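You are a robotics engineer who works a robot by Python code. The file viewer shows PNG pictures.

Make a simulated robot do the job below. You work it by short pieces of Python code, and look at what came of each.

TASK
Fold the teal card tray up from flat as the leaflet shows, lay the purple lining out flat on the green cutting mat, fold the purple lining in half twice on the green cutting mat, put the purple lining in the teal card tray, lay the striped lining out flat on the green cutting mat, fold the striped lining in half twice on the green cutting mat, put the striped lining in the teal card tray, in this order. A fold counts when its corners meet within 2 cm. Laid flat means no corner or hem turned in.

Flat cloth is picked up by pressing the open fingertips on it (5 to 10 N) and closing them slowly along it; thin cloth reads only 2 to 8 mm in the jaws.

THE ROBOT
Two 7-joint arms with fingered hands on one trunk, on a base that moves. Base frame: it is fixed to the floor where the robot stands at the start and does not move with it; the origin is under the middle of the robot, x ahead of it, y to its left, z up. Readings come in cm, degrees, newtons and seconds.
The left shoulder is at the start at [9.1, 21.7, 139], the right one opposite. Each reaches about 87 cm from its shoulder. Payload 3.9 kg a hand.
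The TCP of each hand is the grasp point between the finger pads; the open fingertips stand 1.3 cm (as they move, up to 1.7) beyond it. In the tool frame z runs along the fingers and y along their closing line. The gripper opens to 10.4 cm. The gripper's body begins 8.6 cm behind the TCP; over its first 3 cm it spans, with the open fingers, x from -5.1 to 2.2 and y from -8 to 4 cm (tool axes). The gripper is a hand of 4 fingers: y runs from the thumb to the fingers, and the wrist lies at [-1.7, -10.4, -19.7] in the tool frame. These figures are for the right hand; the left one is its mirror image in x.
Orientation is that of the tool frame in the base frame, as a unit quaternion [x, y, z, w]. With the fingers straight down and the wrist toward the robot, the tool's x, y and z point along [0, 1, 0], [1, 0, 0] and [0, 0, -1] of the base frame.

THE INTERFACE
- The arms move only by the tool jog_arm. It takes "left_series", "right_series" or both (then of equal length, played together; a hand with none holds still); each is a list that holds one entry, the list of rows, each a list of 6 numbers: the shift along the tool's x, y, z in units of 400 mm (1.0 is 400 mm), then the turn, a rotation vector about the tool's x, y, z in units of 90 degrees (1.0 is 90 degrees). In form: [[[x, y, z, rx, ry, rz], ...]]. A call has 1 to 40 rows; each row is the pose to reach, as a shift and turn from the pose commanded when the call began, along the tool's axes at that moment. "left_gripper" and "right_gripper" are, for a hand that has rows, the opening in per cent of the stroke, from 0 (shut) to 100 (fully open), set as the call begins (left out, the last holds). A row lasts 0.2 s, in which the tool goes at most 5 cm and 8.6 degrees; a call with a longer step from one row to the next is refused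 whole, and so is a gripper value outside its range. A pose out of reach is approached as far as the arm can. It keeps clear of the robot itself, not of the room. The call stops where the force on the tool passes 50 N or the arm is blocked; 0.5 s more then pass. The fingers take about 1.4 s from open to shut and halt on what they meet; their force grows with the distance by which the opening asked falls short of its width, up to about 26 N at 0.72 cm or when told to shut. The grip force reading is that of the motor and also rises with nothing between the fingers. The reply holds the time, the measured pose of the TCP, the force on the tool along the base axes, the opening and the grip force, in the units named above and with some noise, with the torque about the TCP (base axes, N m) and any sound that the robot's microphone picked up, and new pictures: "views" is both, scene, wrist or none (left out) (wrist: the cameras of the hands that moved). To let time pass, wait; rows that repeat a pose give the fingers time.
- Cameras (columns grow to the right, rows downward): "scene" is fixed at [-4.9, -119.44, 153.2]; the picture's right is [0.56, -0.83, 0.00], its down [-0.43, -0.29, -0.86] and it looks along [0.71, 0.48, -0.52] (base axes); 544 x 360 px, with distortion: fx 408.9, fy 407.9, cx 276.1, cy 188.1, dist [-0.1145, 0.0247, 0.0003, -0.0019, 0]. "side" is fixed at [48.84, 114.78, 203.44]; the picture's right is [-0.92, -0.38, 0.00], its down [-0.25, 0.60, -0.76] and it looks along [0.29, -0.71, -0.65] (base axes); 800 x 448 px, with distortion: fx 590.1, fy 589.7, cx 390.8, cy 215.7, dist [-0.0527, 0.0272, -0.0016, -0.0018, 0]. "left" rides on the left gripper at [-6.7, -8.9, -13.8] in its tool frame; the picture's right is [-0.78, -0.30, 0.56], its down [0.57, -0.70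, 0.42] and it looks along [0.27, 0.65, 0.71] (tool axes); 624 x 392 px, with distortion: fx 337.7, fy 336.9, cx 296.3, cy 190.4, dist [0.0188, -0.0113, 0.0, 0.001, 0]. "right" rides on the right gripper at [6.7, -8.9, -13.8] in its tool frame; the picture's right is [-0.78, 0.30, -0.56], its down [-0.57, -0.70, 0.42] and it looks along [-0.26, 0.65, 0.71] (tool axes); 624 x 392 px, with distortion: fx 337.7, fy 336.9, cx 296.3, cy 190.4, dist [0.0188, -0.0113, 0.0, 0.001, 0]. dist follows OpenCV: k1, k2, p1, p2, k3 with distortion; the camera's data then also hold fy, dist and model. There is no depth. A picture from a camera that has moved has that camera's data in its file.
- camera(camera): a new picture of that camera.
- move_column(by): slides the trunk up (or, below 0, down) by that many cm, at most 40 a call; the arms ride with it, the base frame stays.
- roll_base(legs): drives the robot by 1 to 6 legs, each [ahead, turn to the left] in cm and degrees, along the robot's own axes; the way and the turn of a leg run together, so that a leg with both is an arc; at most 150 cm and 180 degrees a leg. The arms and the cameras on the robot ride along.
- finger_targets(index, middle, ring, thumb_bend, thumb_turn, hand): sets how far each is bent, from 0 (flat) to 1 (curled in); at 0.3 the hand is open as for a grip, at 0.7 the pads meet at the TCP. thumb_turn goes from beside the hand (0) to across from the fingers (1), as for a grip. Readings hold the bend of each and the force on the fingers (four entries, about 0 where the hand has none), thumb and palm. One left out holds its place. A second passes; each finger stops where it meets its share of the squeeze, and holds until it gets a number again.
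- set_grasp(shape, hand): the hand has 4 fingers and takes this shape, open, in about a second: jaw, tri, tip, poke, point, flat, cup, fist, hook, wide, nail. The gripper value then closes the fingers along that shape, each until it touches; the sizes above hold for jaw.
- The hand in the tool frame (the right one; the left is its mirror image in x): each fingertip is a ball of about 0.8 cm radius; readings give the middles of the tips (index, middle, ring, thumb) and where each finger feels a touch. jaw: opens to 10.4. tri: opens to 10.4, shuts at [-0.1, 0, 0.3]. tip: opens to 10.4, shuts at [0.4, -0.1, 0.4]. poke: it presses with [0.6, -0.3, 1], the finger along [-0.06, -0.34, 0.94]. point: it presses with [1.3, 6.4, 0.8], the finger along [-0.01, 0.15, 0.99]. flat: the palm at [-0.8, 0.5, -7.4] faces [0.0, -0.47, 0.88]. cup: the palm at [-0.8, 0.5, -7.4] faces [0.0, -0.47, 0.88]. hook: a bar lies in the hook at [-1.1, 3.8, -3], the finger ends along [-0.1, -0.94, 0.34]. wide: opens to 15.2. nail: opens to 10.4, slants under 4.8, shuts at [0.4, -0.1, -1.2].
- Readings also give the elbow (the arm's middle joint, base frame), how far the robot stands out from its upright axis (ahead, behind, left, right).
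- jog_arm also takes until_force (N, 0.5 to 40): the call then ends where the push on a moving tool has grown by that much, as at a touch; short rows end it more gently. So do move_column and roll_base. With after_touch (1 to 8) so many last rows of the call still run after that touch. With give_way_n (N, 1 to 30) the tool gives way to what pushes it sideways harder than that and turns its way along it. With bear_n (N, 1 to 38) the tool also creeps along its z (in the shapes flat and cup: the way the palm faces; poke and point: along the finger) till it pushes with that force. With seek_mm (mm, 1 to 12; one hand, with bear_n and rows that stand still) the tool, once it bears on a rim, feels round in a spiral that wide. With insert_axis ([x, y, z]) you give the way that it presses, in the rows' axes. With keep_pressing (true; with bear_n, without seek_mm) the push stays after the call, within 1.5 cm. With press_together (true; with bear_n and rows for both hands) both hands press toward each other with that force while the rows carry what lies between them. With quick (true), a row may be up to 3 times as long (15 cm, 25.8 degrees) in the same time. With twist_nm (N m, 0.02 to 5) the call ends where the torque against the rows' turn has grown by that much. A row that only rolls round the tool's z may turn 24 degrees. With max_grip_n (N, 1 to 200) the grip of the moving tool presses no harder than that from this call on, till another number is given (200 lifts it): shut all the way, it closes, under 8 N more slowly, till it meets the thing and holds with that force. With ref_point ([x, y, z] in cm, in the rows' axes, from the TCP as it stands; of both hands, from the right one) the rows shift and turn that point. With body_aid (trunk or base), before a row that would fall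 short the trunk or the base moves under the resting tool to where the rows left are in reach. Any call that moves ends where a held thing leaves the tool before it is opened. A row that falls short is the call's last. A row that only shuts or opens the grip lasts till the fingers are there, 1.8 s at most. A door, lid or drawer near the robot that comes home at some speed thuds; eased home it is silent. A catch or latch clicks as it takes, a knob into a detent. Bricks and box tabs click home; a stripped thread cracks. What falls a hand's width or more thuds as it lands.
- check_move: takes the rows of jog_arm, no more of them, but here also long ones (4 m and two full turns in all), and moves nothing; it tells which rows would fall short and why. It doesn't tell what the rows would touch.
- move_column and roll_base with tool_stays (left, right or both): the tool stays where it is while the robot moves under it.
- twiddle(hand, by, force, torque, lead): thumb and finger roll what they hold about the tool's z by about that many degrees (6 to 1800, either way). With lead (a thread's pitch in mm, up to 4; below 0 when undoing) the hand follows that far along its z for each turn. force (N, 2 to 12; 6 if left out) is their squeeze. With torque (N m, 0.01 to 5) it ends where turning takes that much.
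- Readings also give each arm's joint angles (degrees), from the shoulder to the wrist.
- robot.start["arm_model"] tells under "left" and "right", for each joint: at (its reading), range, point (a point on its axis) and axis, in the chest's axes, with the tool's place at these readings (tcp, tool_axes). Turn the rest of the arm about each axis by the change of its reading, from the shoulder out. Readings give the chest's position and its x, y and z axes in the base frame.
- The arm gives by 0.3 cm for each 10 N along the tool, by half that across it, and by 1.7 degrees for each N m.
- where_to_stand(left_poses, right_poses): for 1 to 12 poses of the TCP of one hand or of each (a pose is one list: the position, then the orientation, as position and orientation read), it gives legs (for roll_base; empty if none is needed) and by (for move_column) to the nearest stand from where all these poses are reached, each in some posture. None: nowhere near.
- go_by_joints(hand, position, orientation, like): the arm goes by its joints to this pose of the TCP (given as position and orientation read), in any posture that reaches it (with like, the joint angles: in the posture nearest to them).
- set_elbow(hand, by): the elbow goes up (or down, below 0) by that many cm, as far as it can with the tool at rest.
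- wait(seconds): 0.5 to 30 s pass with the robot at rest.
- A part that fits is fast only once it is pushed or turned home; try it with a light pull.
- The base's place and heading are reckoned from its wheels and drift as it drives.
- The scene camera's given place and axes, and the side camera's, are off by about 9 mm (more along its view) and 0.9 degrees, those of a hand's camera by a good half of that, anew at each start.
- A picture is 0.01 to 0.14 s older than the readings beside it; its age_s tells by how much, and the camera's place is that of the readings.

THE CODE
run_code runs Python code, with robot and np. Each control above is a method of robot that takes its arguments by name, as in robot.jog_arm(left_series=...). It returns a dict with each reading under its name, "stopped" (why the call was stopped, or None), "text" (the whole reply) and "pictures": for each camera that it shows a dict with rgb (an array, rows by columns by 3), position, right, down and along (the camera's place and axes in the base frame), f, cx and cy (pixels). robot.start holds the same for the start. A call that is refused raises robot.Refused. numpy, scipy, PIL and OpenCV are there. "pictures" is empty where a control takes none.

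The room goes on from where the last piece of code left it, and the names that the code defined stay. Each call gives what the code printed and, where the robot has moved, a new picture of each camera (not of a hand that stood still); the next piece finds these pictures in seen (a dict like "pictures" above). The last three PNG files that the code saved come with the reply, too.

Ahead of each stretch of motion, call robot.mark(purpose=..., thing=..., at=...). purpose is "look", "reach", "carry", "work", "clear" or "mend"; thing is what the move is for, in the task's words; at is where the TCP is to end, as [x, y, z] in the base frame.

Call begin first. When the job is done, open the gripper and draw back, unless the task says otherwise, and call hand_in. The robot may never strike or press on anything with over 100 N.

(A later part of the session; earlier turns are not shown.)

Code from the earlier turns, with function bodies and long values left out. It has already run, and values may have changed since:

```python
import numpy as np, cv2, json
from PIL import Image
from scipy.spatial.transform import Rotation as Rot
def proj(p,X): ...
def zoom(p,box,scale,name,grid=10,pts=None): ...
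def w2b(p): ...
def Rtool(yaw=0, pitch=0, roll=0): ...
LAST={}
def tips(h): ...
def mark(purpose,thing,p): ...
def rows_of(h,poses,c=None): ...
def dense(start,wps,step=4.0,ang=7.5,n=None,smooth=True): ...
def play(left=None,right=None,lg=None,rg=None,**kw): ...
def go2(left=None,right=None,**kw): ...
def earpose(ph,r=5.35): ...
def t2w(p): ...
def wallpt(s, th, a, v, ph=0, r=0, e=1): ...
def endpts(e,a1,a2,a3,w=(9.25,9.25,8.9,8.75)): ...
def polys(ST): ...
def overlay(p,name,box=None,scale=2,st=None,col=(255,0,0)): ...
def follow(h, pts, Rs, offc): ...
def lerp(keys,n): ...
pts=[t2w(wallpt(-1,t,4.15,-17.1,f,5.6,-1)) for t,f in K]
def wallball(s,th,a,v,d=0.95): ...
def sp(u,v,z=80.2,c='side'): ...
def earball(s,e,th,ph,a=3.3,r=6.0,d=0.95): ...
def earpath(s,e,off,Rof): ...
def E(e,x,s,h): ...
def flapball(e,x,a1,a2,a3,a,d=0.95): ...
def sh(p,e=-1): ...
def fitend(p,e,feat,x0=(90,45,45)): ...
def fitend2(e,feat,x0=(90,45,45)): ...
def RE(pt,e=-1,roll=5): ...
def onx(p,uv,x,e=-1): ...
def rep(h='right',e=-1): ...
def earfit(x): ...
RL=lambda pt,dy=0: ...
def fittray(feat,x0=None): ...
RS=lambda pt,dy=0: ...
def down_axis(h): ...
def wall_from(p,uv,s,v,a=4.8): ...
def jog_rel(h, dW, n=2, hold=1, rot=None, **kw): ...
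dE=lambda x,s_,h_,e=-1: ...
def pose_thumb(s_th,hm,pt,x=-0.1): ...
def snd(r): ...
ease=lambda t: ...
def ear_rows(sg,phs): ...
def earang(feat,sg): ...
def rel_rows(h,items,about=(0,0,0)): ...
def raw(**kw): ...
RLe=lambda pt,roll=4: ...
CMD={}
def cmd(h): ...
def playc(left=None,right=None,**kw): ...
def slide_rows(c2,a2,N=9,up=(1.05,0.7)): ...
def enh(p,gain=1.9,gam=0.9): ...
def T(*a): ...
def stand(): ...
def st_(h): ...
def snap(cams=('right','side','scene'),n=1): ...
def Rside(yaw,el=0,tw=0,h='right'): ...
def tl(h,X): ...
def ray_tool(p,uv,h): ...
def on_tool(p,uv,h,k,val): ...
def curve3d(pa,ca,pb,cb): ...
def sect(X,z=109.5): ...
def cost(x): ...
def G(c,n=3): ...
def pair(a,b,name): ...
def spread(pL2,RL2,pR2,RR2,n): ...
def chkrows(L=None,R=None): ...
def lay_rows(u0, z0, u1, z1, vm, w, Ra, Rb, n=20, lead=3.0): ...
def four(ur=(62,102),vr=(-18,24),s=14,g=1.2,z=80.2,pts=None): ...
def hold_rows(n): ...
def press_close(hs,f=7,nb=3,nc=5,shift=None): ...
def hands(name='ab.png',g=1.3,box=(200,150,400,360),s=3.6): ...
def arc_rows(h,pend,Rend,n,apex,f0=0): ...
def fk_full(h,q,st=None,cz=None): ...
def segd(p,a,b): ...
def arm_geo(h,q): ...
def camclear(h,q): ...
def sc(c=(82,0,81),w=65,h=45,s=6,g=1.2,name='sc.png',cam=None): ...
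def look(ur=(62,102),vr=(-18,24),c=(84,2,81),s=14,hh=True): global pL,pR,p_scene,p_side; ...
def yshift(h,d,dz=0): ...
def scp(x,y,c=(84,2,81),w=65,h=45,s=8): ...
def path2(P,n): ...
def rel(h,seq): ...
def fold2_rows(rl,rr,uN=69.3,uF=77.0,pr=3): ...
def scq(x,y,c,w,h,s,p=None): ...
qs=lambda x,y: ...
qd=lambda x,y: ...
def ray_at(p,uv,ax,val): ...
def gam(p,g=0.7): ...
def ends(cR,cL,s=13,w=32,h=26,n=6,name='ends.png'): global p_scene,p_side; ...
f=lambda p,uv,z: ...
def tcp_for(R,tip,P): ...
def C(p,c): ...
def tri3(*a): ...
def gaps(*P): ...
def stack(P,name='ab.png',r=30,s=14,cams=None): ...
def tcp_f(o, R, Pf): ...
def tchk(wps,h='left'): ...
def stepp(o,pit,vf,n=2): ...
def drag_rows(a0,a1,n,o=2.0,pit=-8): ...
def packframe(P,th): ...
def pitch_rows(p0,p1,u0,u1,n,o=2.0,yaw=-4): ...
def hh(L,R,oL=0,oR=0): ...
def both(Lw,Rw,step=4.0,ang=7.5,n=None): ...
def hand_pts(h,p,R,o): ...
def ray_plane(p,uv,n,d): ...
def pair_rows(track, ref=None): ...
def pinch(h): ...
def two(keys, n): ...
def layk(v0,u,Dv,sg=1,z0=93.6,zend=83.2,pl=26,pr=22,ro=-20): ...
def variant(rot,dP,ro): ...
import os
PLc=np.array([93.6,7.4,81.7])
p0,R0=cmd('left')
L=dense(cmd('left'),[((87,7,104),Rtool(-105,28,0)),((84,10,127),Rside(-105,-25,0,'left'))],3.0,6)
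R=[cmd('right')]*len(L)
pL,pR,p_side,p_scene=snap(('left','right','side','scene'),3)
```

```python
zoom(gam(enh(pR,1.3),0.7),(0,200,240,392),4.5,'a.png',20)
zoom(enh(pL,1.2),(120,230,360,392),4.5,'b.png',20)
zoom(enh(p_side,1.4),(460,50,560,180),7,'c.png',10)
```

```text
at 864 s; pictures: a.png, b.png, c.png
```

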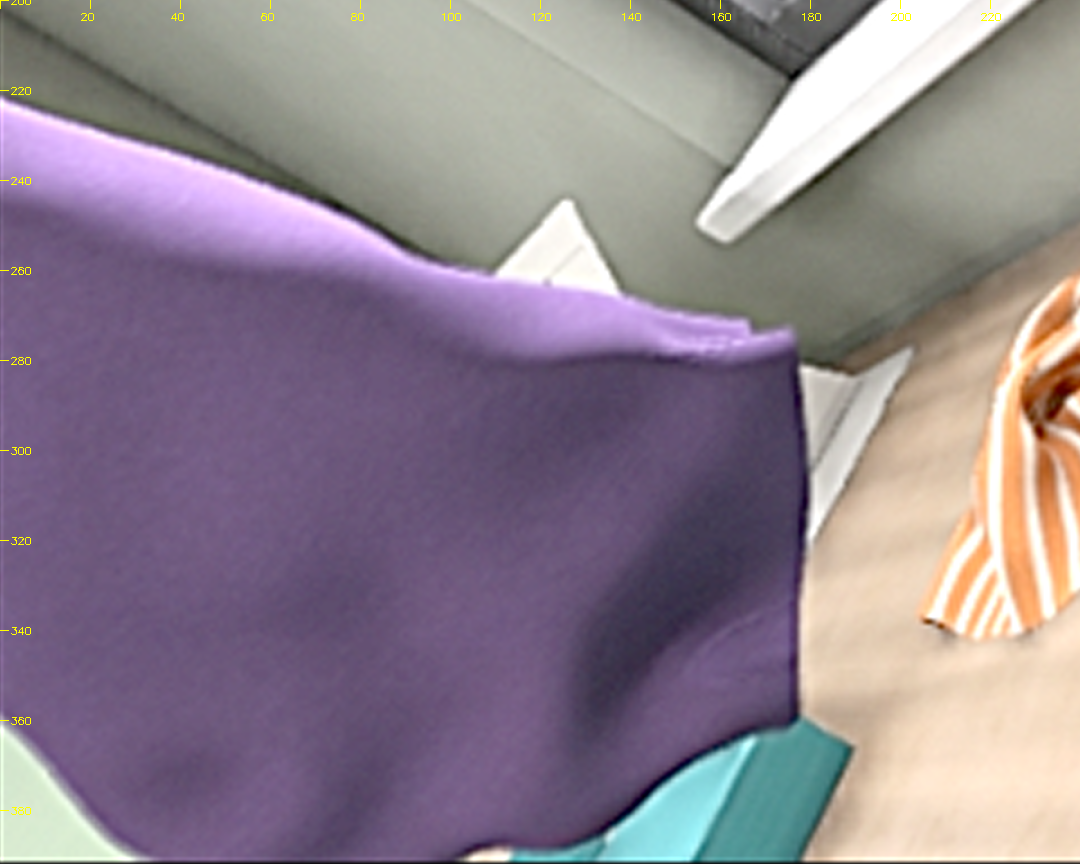

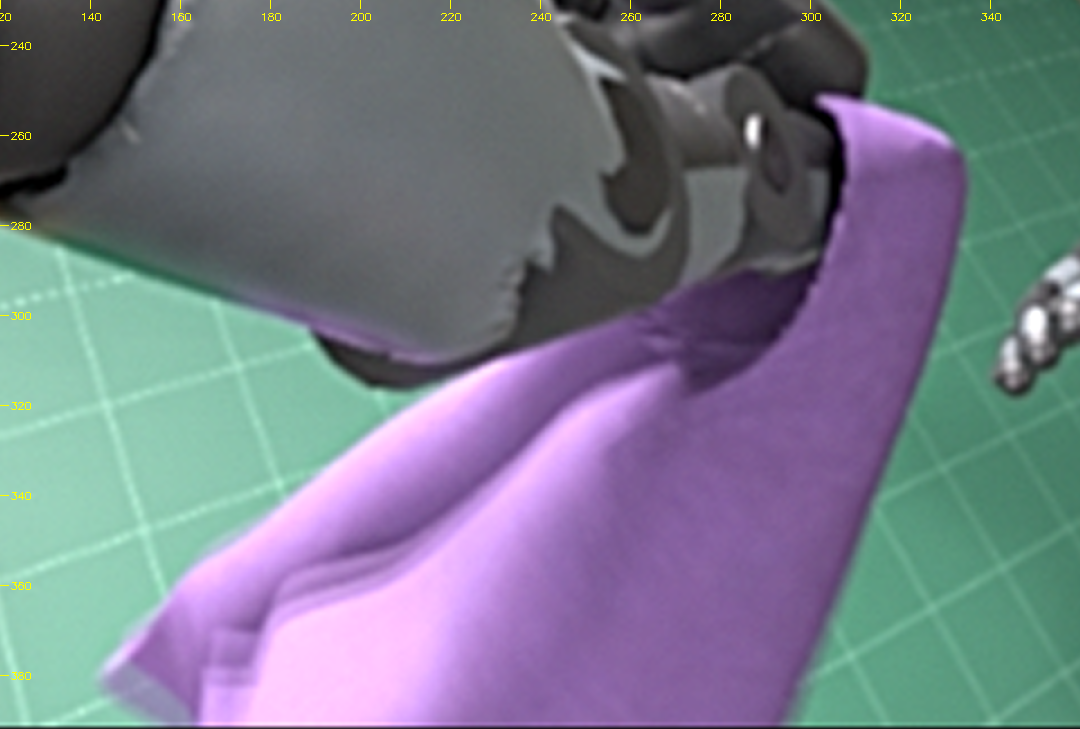

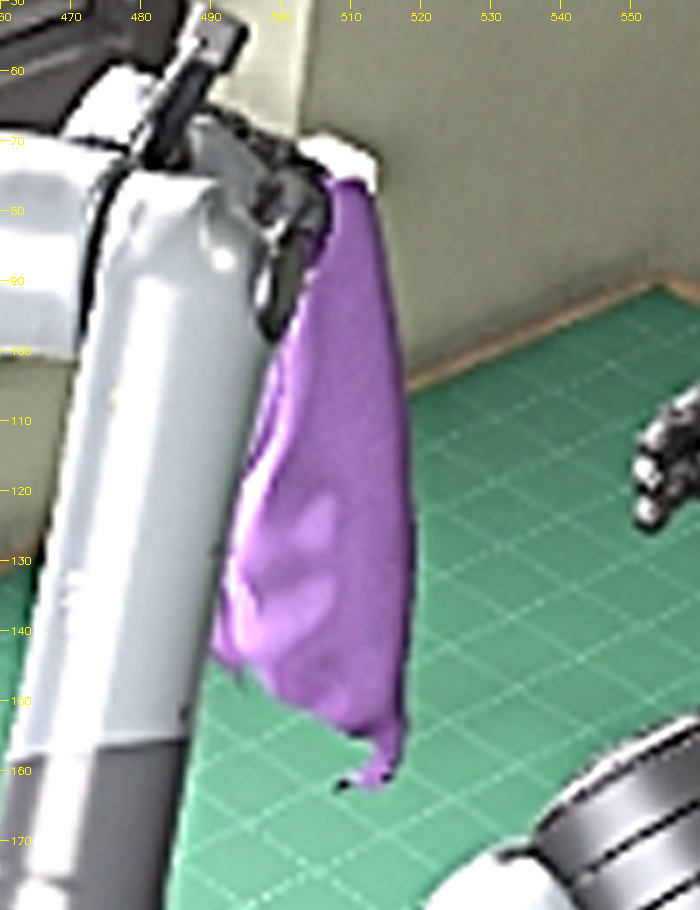

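```python
print('bottom',T((p_scene,(195,151)),(pR,(177,360)),(p_side,(509,162))))
print('bottom',T((p_scene,(195,151)),(pR,(177,360))))
print('far',T((p_scene,(215,136)),(pR,(176,273)),(pL,(143,381))))
print('far2',T((p_scene,(214,130)),(pR,(166,271))))
print('near sil',T((p_scene,(166,126)),(p_side,(518,152))))
for uv in [(165,378),(168,369),(178,378),(185,360),(215,352),(240,320)]:
    print(uv,[ray_at(pL,uv,2,z).tolist() for z in (112,108,104,100)])
for uv in [(490,143),(494,147),(493,130),(499,105),(502,150)]:
    print(uv,[ray_at(p_side,uv,2,z).tolist() for z in (112,108,104,100)])
print(np.round(tips('left'),1))
```

```text
bottom (array([80.9,  5.1, 98.1]), array([[-0.7,  0.3],
       [ 0.7, -2.2],
       [-0.1, -0.1]]))
bottom (array([81. ,  5.5, 97.9]), array([[-0.7,  0.2],
       [ 0.9, -2.3]]))
far (array([ 89.1,   9.5, 100.6]), array([[ -0.6,  -2.6],
       [  3.4,  11.9],
       [  3.3, -13.7]]))
far2 (array([ 87.7,   4.8, 103.8]), array([[ 0.3,  0.1],
       [-0.7,  0.5]]))
near sil (array([ 74.6,   9.1, 106.5]), array([[ 0.9, -1. ],
       [ 0.8,  1.2]]))
(165, 378) [[84.5, 12.1, 112.0], [85.5, 10.7, 108.0], [86.5, 9.4, 104.0], [87.6, 8.0, 100.0]]
(168, 369) [[85.0, 11.8, 112.0], [86.1, 10.3, 108.0], [87.2, 8.9, 104.0], [88.3, 7.4, 100.0]]
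(178, 378) [[84.1, 11.3, 112.0], [85.1, 9.8, 108.0], [86.1, 8.3, 104.0], [87.0, 6.8, 100.0]]
(185, 360) [[85.1, 10.4, 112.0], [86.2, 8.8, 108.0], [87.3, 7.1, 104.0], [88.5, 5.5, 100.0]]
(215, 352) [[84.8, 8.0, 112.0], [85.8, 6.0, 108.0], [86.9, 4.0, 104.0], [88.0, 2.0, 100.0]]
(240, 320) [[86.4, 4.8, 112.0], [87.8, 2.3, 108.0], [89.1, -0.2, 104.0], [90.4, -2.7, 100.0]]
(490, 143) [[77.9, 18.4, 112.0], [81.9, 13.8, 108.0], [86.0, 9.2, 104.0], [90.0, 4.6, 100.0]]
(494, 147) [[75.8, 18.9, 112.0], [79.7, 14.4, 108.0], [83.7, 9.8, 104.0], [87.7, 5.2, 100.0]]
(493, 130) [[82.2, 13.0, 112.0], [86.4, 8.1, 108.0], [90.6, 3.2, 104.0], [94.9, -1.6, 100.0]]
(499, 105) [[91.1, 1.4, 112.0], [95.8, -4.0, 108.0], [100.4, -9.4, 104.0], [105.0, -14.7, 100.0]]
(502, 150) [[73.4, 18.2, 112.0], [77.3, 13.6, 108.0], [81.1, 9.0, 104.0], [85.0, 4.4, 100.0]]
[[ 84.1   9.3 127.3]
 [ 84.1  10.2 125.8]
 [ 84.4  11.2 124.3]
 [ 83.2  10.  126.7]]
at 864 s; pictures: none, as the robot has not moved
```

```python
for tgt,Rg in [((92,6,121),Rtool(-25,25,15)),((92,6,121),Rtool(-25,20,30)),((92,8,120),Rtool(-45,15,30))]:
    L=dense(cmd('left'),[(tgt,Rg)],3.0,6.5)
    print(len(L),chkrows(L),min(hh(L,[cmd('right')]*len(L),0,6.4)))
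```

```text
13 True (29.0, 0, 0)
15 True (26.0, 38, 24)
15 True (29.7, 2, 0)
at 864 s; pictures: scene, side
```

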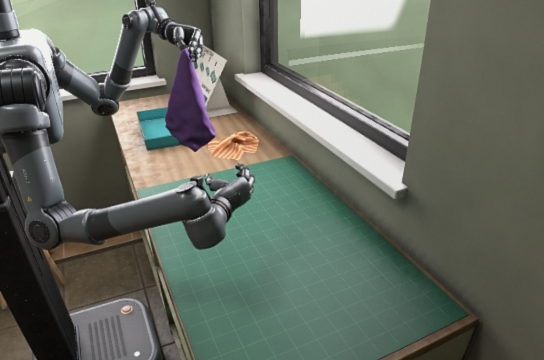

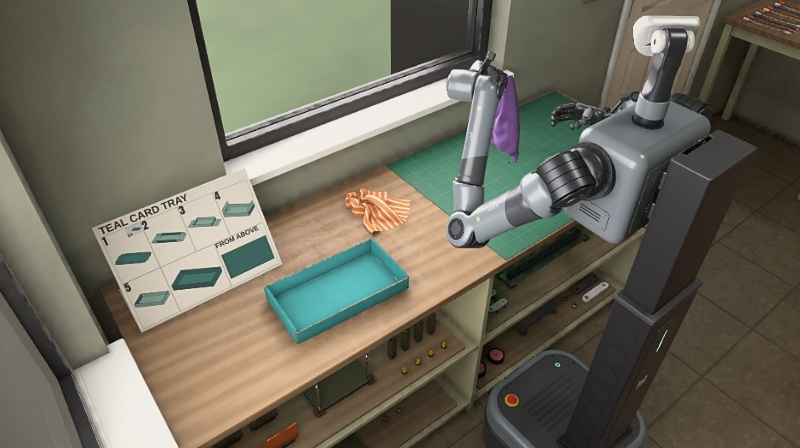

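```python
mark('work','purple lining',(92,6,121))
L=dense(cmd('left'),[((92,6,121),Rtool(-25,20,30))],3.0,6.5);assert chkrows(L)
play(L+[L[-1]]*2);st_('left')
def hang(c=(92,6,104)):
    global pL,pR,p_side,p_scene
    pL,pR,p_side,p_scene=snap(('left','right','side','scene'),3)
    sc(c,w=50,h=65,s=6.5,g=1.5);sc(c,w=50,h=65,s=6.5,g=1.4,name='sd.png',cam=p_side);pair('sc.png','sd.png','a.png')
    Image.fromarray(np.hstack([gam(enh(pL,1.2),.8)['rgb'],gam(enh(pR,1.2),.8)['rgb']])).save('lr.png')
hang()
```

```text
> stops so far: 2, the hardest at 80 N
left 868.2 None p [ 92.02   6.   121.14] F [-0.5 -0.4  0.1] open 0.0 grip 25.6 ff [0.1, 0.1, 0.0, 0.0, 0.0, 0.1] bend [0.7, 0.72, 0.72, 0.7, 1.0]
at 870 s; pictures: scene, left, side, sd.png, a.png, lr.png
```

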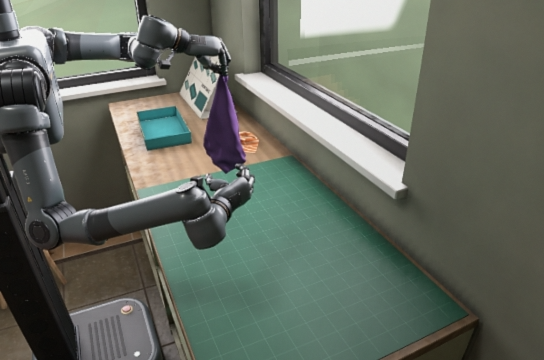

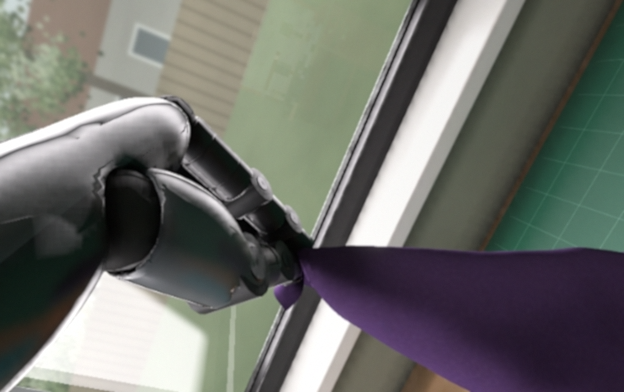

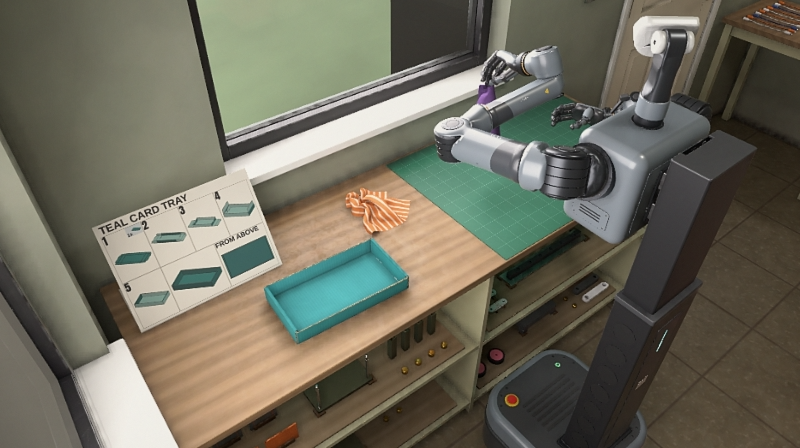

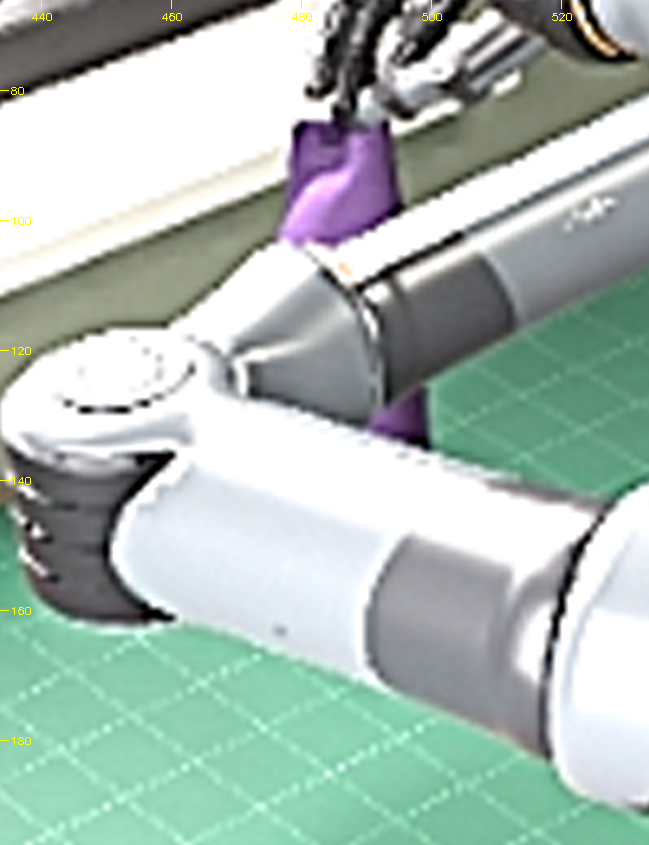

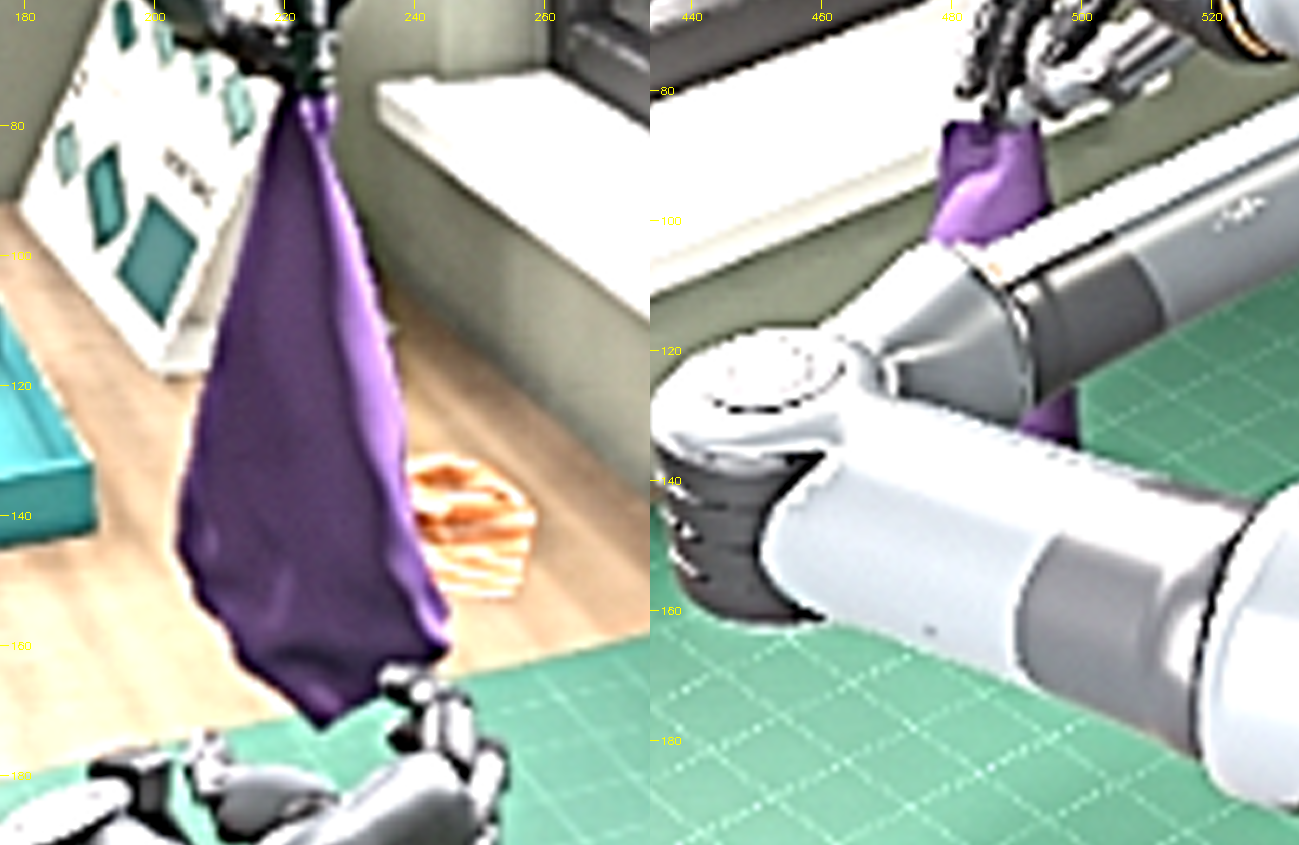

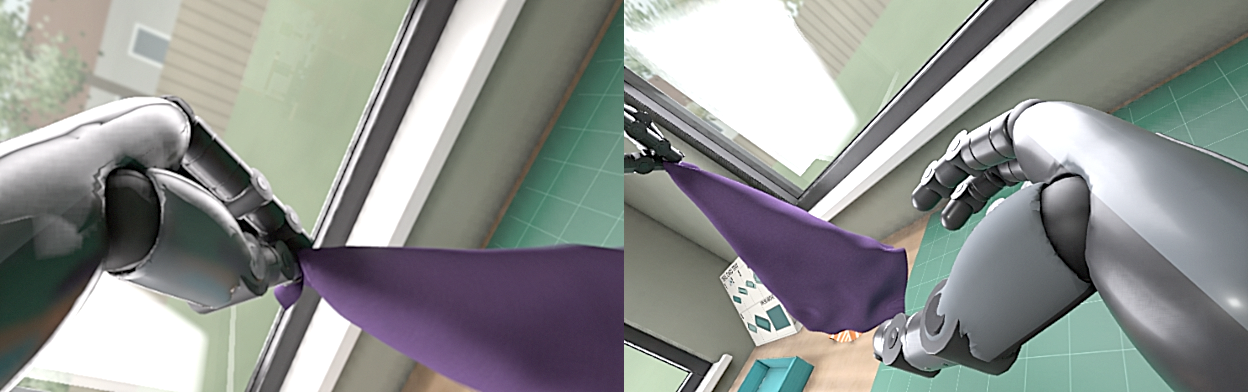

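```python
print(LAST['left_joint angles'],[j['range'] for j in robot.start['arm_model']['left']['joints']] if 'joints' in robot.start['arm_model']['left'] else robot.start['arm_model']['left'].keys())
for tgt,Rg in [((84,6,120),Rtool(-130,20,30)),((80,6,120),Rtool(-130,20,30)),((80,6,118),Rtool(-140,10,30)),((82,6,118),Rtool(-150,0,40)),((82,8,118),Rtool(-165,0,45))]:
    L=dense(cmd('left'),[(tgt,Rg)],3.0,6.5)
    p=np.array(tgt)+Rg.apply([1.7,-10.4,-19.7])
    print(len(L),chkrows(L),min(hh(L,[cmd('right')]*len(L),0,6.4)),np.round(p))
```

```text
[75.7, 28.7, -65.4, 112.1, 18.0, -100.0, 54.7] dict_keys(['at', 'range', 'point', 'axis', 'slides', 'tcp', 'tool_axes'])
17 True (27.3, 38, 24) [ 88.  24. 133.]
17 True (27.3, 38, 24) [ 84.  24. 133.]
18 True (26.5, 16, 0) [ 85.  21. 134.]
20 True (26.5, 16, 0) [ 85.  21. 134.]
22 True (26.9, 38, 24) [ 89.  23. 133.]
at 870 s; pictures: scene, side
```

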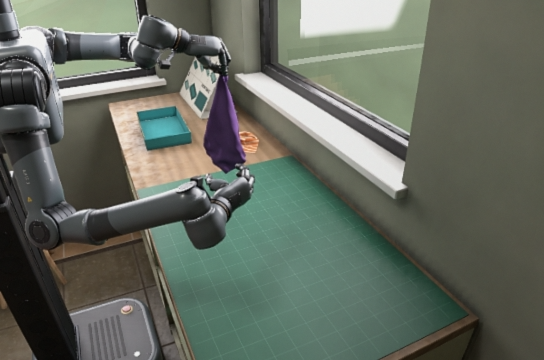

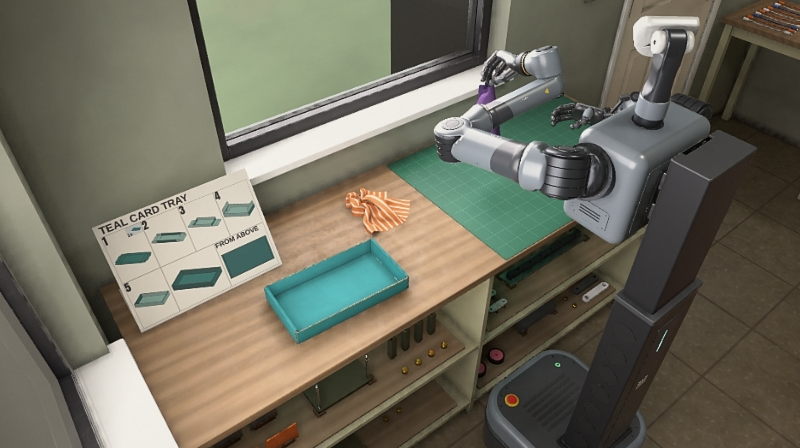

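```python
mark('work','purple lining',(86,6,123))
L=dense(cmd('left'),[((88,6,122),Rtool(-95,10,38)),((86,6,123),Rtool(-165,0,45))],3.0,6.5);assert chkrows(L)
play(L+[L[-1]]*3);st_('left')
hang((86,6,106))
```

```text
> stops so far: 2, the hardest at 80 N
left 875.3 None p [ 86.06   6.02 122.84] F [ 0.2 -0.5 -0.7] open 0.0 grip 26.5 ff [0.0, 0.0, 0.0, 0.0, 0.0, 0.0] bend [0.71, 0.72, 0.72, 0.7, 1.0]
at 877 s; pictures: scene, left, side, sd.png, a.png, lr.png
```

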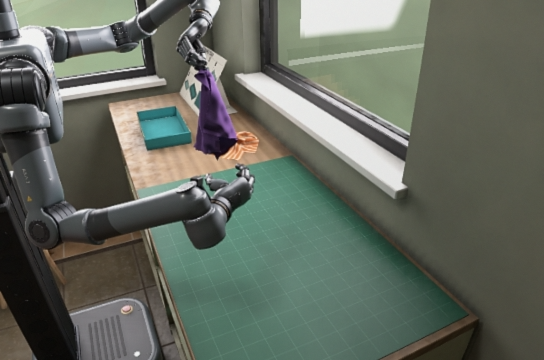

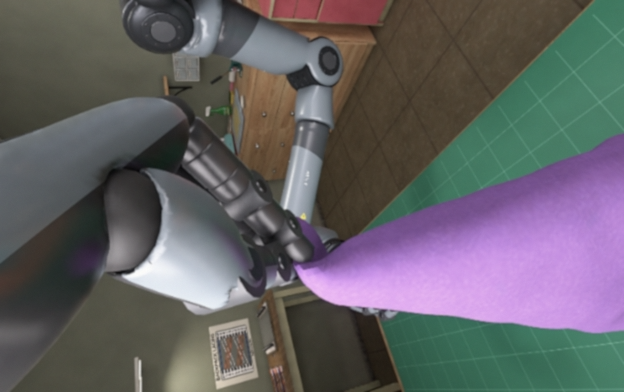

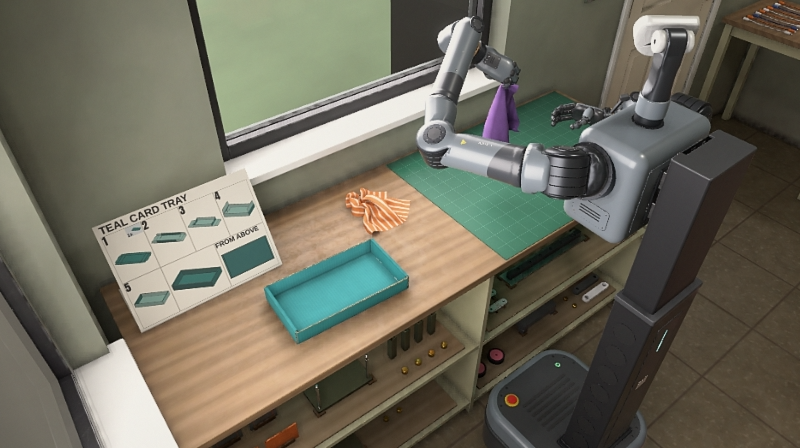

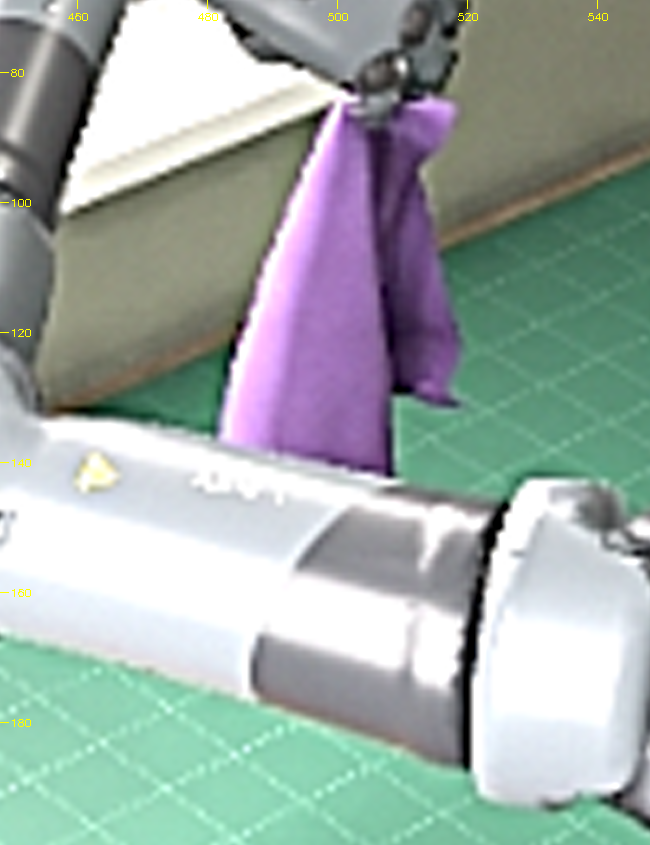

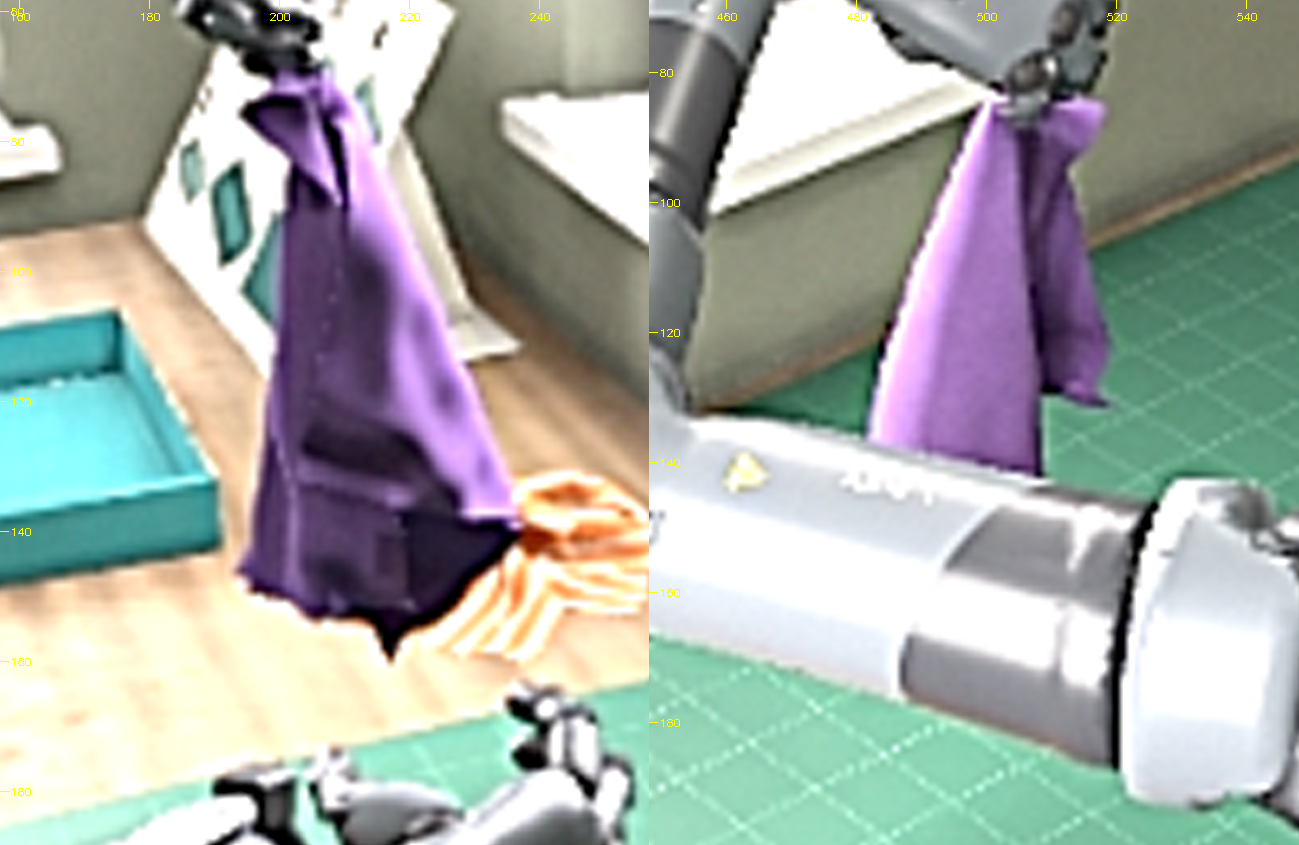

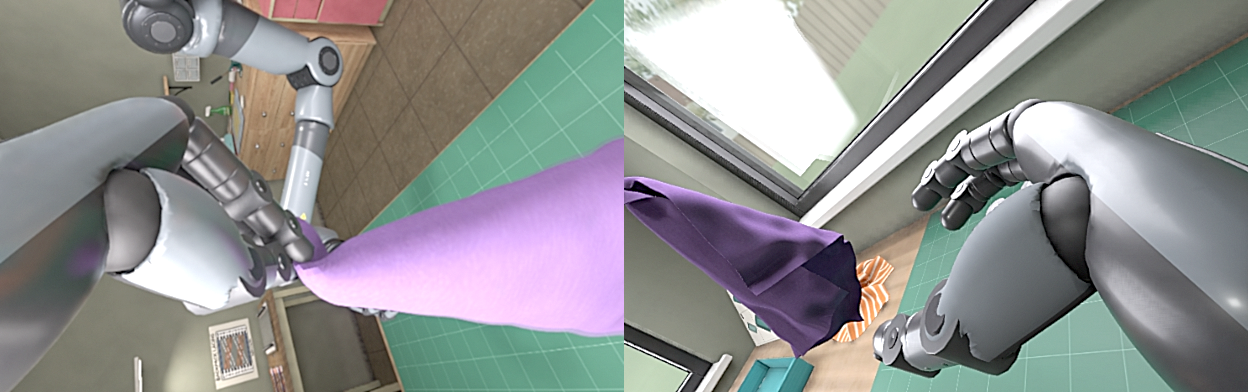

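```python
pR=G('right',5)
zoom(gam(enh(pR,1.5),0.7),(0,160,260,370),4.5,'a.png',20)
zoom(gam(enh(p_scene,1.6),0.8),(185,60,245,165),9,'b.png',10);zoom(enh(p_side,1.4),(475,65,535,170),9,'c.png',10);pair('b.png','c.png','d.png')
```

```text
at 877 s; pictures: b.png, c.png, d.png
```

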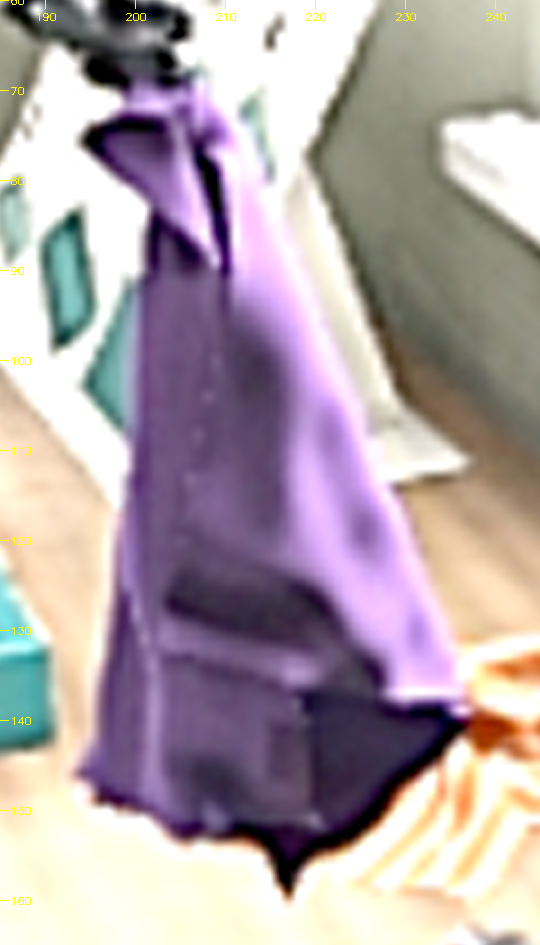

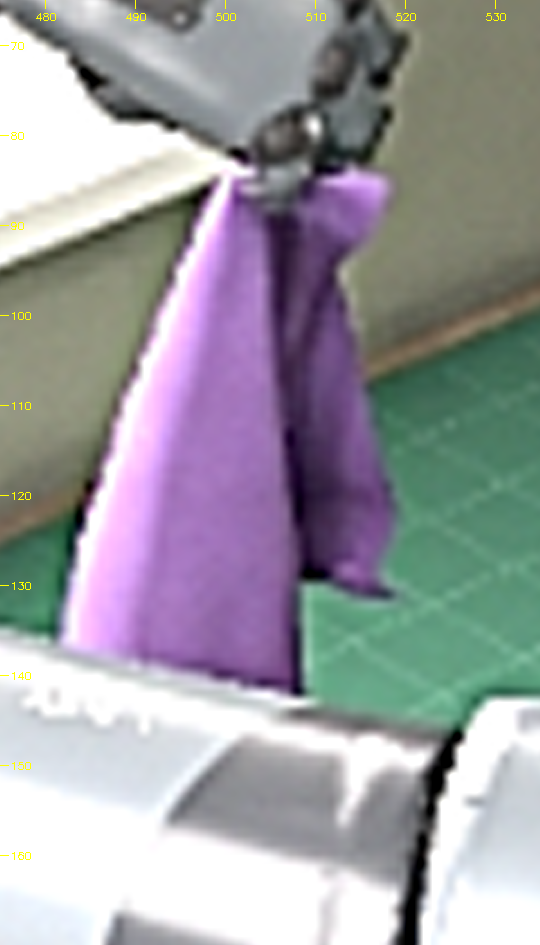

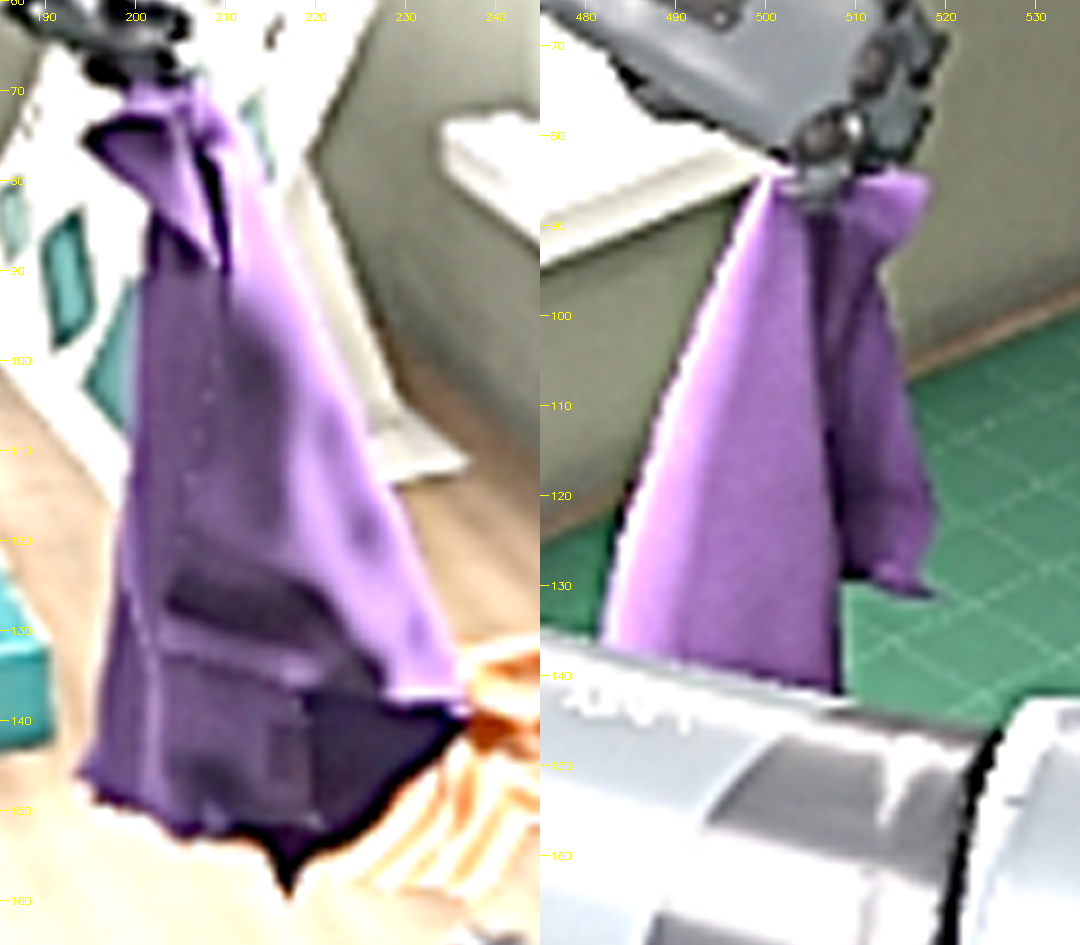

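View /workdir/runs/start0/a.png

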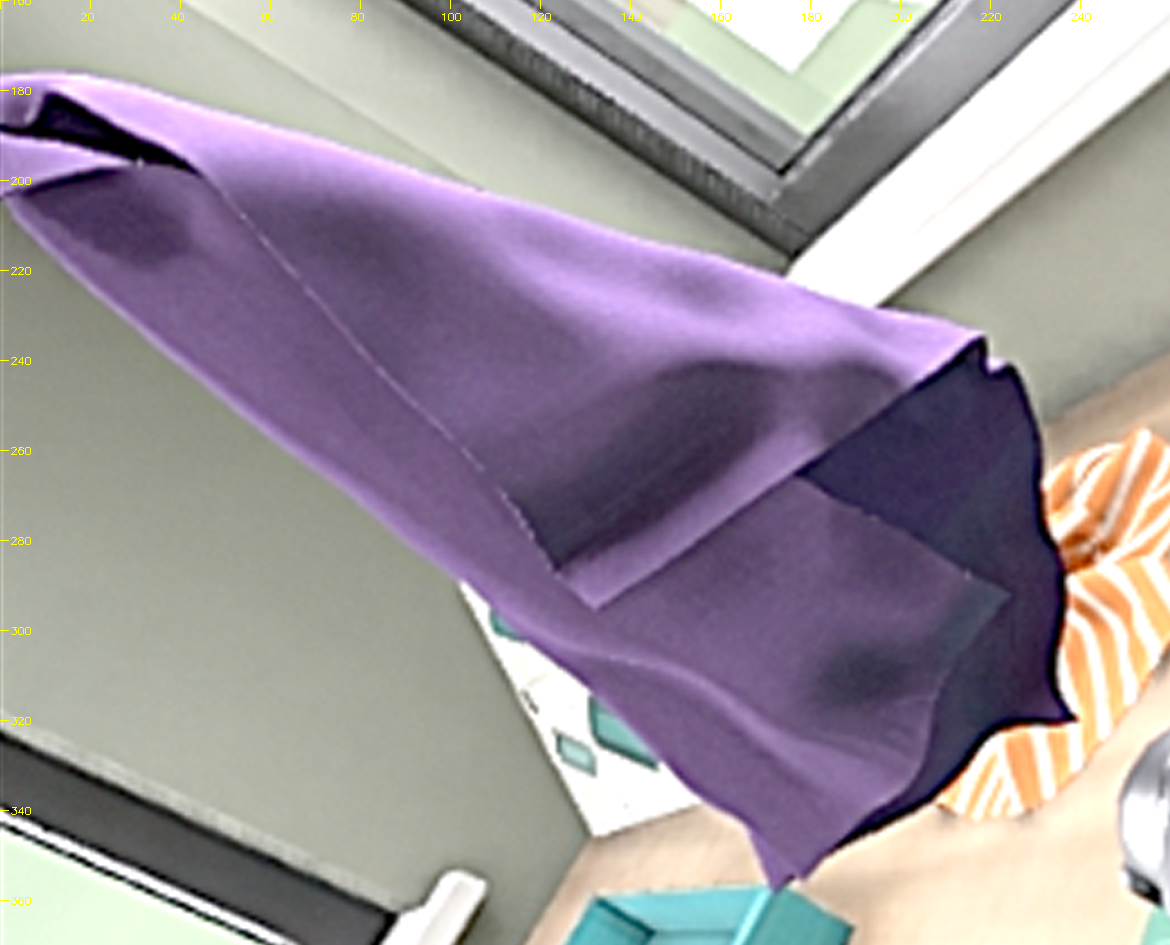

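```python
print('B',T((pR,(132,295)),(p_scene,(202.5,132.5)),(p_side,(519,131))))
print('B r+side',T((pR,(132,295)),(p_side,(519,131))))
print('B crease',T((pR,(123,286)),(p_scene,(203,128)),(p_side,(517,127))))
print('roll',T((pR,(218,235)),(p_scene,(236,138))))
print('inner corner',T((pR,(224,292)),(p_scene,(220.5,151.5))))
print('inner roll',T((pR,(173,357)),(p_scene,(193.5,146))))
print('bottom',T((pR,(239,320)),(p_scene,(217,160))))
for uv,uv2 in [((110,269),(519,121)),((90,247),(516.5,112)),((46,200),(512.5,95))]:
    print('hem',T((pR,uv),(p_side,uv2)))
print('low hem',T((pR,(177,265)),(p_side,(509,129))))
for uv in [(508,130),(507.5,120),(508.5,140)]:
    print(uv,[ray_at(p_side,uv,2,z).tolist() for z in (110,106,102,98)])
```

```text
B (array([8.280e+01, 1.000e-01, 1.061e+02]), array([[ 1.4, -2.1],
       [-0.1, -0.6],
       [ 0.4,  0.7]]))
B r+side (array([ 82.7,   0.2, 106.2]), array([[-0.6, -2.1],
       [ 0.2,  0.6]]))
B crease (array([ 83.3,   0.6, 107.3]), array([[ 0.6, -3.2],
       [ 0.1, -0.8],
       [ 0.6,  1.4]]))
roll (array([ 93.4,   1.6, 101.4]), array([[ 0.5, -0.1],
       [-0.2, -0.1]]))
inner corner (array([88.6,  3.3, 97.1]), array([[ 0.4, -0.2],
       [-0.1, -0.1]]))
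inner roll (array([82.7, 13.4, 95.9]), array([[ 0.5, -1.1],
       [-0.4,  0.1]]))
bottom (array([89. ,  9.1, 91.3]), array([[ 0.2, -0.1],
       [-0.1, -0.1]]))
hem (array([ 8.360e+01, -1.000e-01,  1.091e+02]), array([[-0.9, -2.6],
       [ 0.2,  0.8]]))
hem (array([ 84.7,   0.4, 111.7]), array([[-1.9, -4.6],
       [ 0.2,  1.4]]))
hem (array([ 86.5,   1.2, 117. ]), array([[-2.3, -3.8],
       [-0.1,  1.3]]))
low hem (array([ 87.1,  -0.3, 104.4]), array([[-1.1, -3.4],
       [ 0.3,  1.1]]))
(508, 130) [[81.6, 7.0, 110.0], [85.7, 2.0, 106.0], [89.8, -3.0, 102.0], [93.9, -8.0, 98.0]]
(507.5, 120) [[85.6, 3.1, 110.0], [89.9, -2.1, 106.0], [94.2, -7.3, 102.0], [98.5, -12.5, 98.0]]
(508.5, 140) [[77.8, 10.8, 110.0], [81.7, 5.9, 106.0], [85.7, 1.1, 102.0], [89.6, -3.8, 98.0]]
at 877 s; pictures: none, as the robot has not moved
```

```python
Rg=Rside(10,-24);Pg=np.array([85.3,0.25,107.85]);zt=Rg.apply([0,0,1])
mark('reach','purple lining',Pg)
R=dense(cmd('right'),[((76,-10,109),Rside(45,-15)),(Pg-6.5*zt,Rg)],3.5,7)
print(len(R),min(hh([cmd('left')]*len(R),R,0,4.5)));assert chkrows(None,R)
assert chkrows(None,R+dense(R[-1],[(Pg,Rg)],2))
play(None,R,None,42);st_('right')
pR,p_scene,p_side=snap(('right','scene','side'),3)
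pts=[np.ravel(proj(pR,w2b(q))) for q in [(82.8,0.1,106.2),(85.6,0.3,107.7),(86.5,1.2,117),(93.4,1.6,101.4)]]
zoom(gam(enh(pR,1.3),0.75),(60,60,460,392),2.8,'a.png',20,pts)
```

```text
12 (10.2, 3, 38)
right hand would fall short: row 8, 9, 10, 11, 12 (row 8: joint 4, 7 at its end (1 is at the shoulder); short by 1.7 cm and 6.0 degrees; another posture of the arm reaches the last pose; with body_aid the robot looks for a place from which the rows are in reach)
right fingertips at the last pose, as now bent (base frame): [[67.7, -44.6, 111.5], [66.8, -44.3, 109.6], [65.7, -43.9, 107.7], [69.9, -37.1, 110.6]]
Traceback (most recent call last):
  File "code346", line 5, in <module>
    print(len(R),min(hh([cmd('left')]*len(R),R,0,4.5)));assert chkrows(None,R)
                                                               ~~~~~~~^^^^^^^^
AssertionError
at 877 s; pictures: scene, side
```

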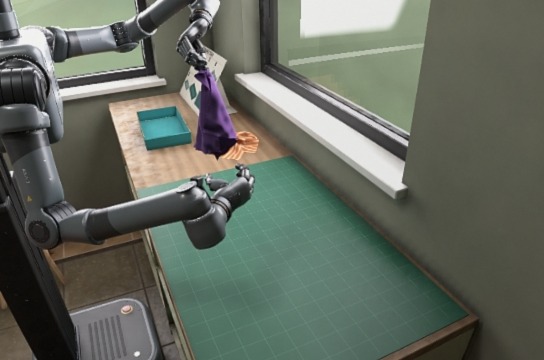

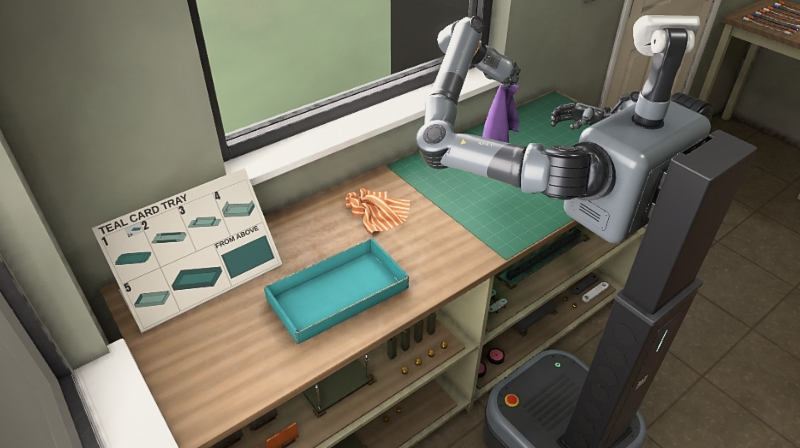

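```python
pl0,Rl0=cmd('left')
for th,sh in [(0,(0,0,0)),(25,(4,0,0)),(35,(4,-2,0)),(45,(4,-2,0))]:
  for extra,el in [(5,-24),(20,-24),(5,-10)]:
    Rz=Rot.from_euler('z',th,degrees=True);pl1=pl0+sh;Rl1=Rz*Rl0
    P=pl1+Rz.apply(Pg-pl0);Rq=Rside(th+extra,el);zt=Rq.apply([0,0,1])
    L,R=both([(pl1,Rl1)],[(P-6.5*zt,Rq)],3.5,7)
    R2=R+dense(R[-1],[(P,Rq)],2);L2=L+[L[-1]]*(len(R2)-len(L))
    t=robot.check_move(left_series=[rows_of('left',L2)],right_series=[rows_of('right',R2)])['text']
    print(th,extra,el,'fall short' not in t,min(hh(L2,R2,0,4.5)))
```

```text
0 5 -24 False (5.0, 3, 38)
0 20 -24 False (6.9, 3, 38)
0 5 -10 False (8.7, 3, 38)
25 5 -24 True (5.0, 3, 38)
25 20 -24 True (6.9, 3, 38)
25 5 -10 True (8.7, 3, 38)
35 5 -24 True (5.0, 3, 38)
35 20 -24 True (6.9, 3, 38)
35 5 -10 True (8.7, 3, 38)
45 5 -24 True (5.0, 3, 38)
45 20 -24 True (6.9, 3, 38)
45 5 -10 True (8.7, 3, 38)
at 877 s; pictures: scene, side
```

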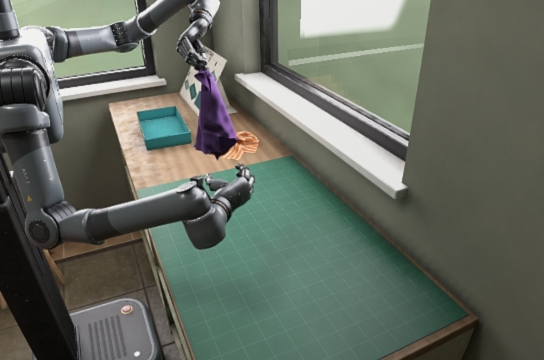

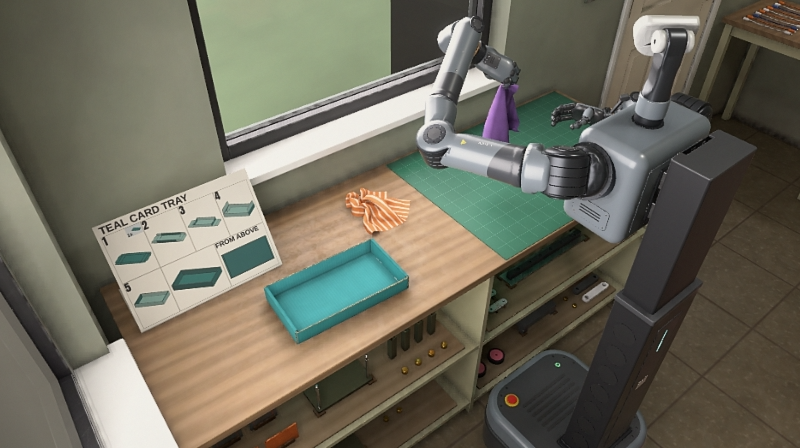

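```python
th=35;Rz=Rot.from_euler('z',th,degrees=True);pl1=pl0+(4,-2,0);Rl1=Rz*Rl0
mv=lambda q: pl1+Rz.apply(np.array(q,float)-pl0)
P=mv(Pg);Rq=Rside(th+8,-15);zt=Rq.apply([0,0,1]);print(P)
mark('reach','purple lining',P)
L,R=both([(pl1,Rl1)],[(P-7*zt,Rq)],2.5,4.5);assert chkrows(L,R)
play(L+[L[-1]]*2,R+[R[-1]]*2,None,42);st_('right')
pR,p_scene,p_side=snap(('right','scene','side'),3)
pts=[np.ravel(proj(pR,w2b(mv(q)))) for q in [(82.8,0.1,106.2),(85.6,0.3,107.7),(86.5,1.2,117),(93.4,1.6,101.4)]]
zoom(gam(enh(pR,1.3),0.75),(60,60,460,392),2.8,'a.png',20,pts)
sc(P,w=50,h=55,s=7,g=1.5);sc(P,w=50,h=55,s=7,g=1.4,name='sd.png',cam=p_side);pair('sc.png','sd.png','b.png');os.remove('sc.png');os.remove('sd.png')
```

```text
[ 92.75036465  -1.14404757 107.85      ]
  > stops so far: 2, the hardest at 80 N
right 880.4 None p [ 87.9   -5.99 109.76] F [-0.5  0.5 -0.1] open 4.34 grip 0.1 ff [0.0, 0.0, 0.1, 0.0, 0.0, 0.0] bend [0.53, 0.53, 0.53, 0.54, 1.0]
at 883 s; pictures: scene, right, left, side, a.png, b.png
```

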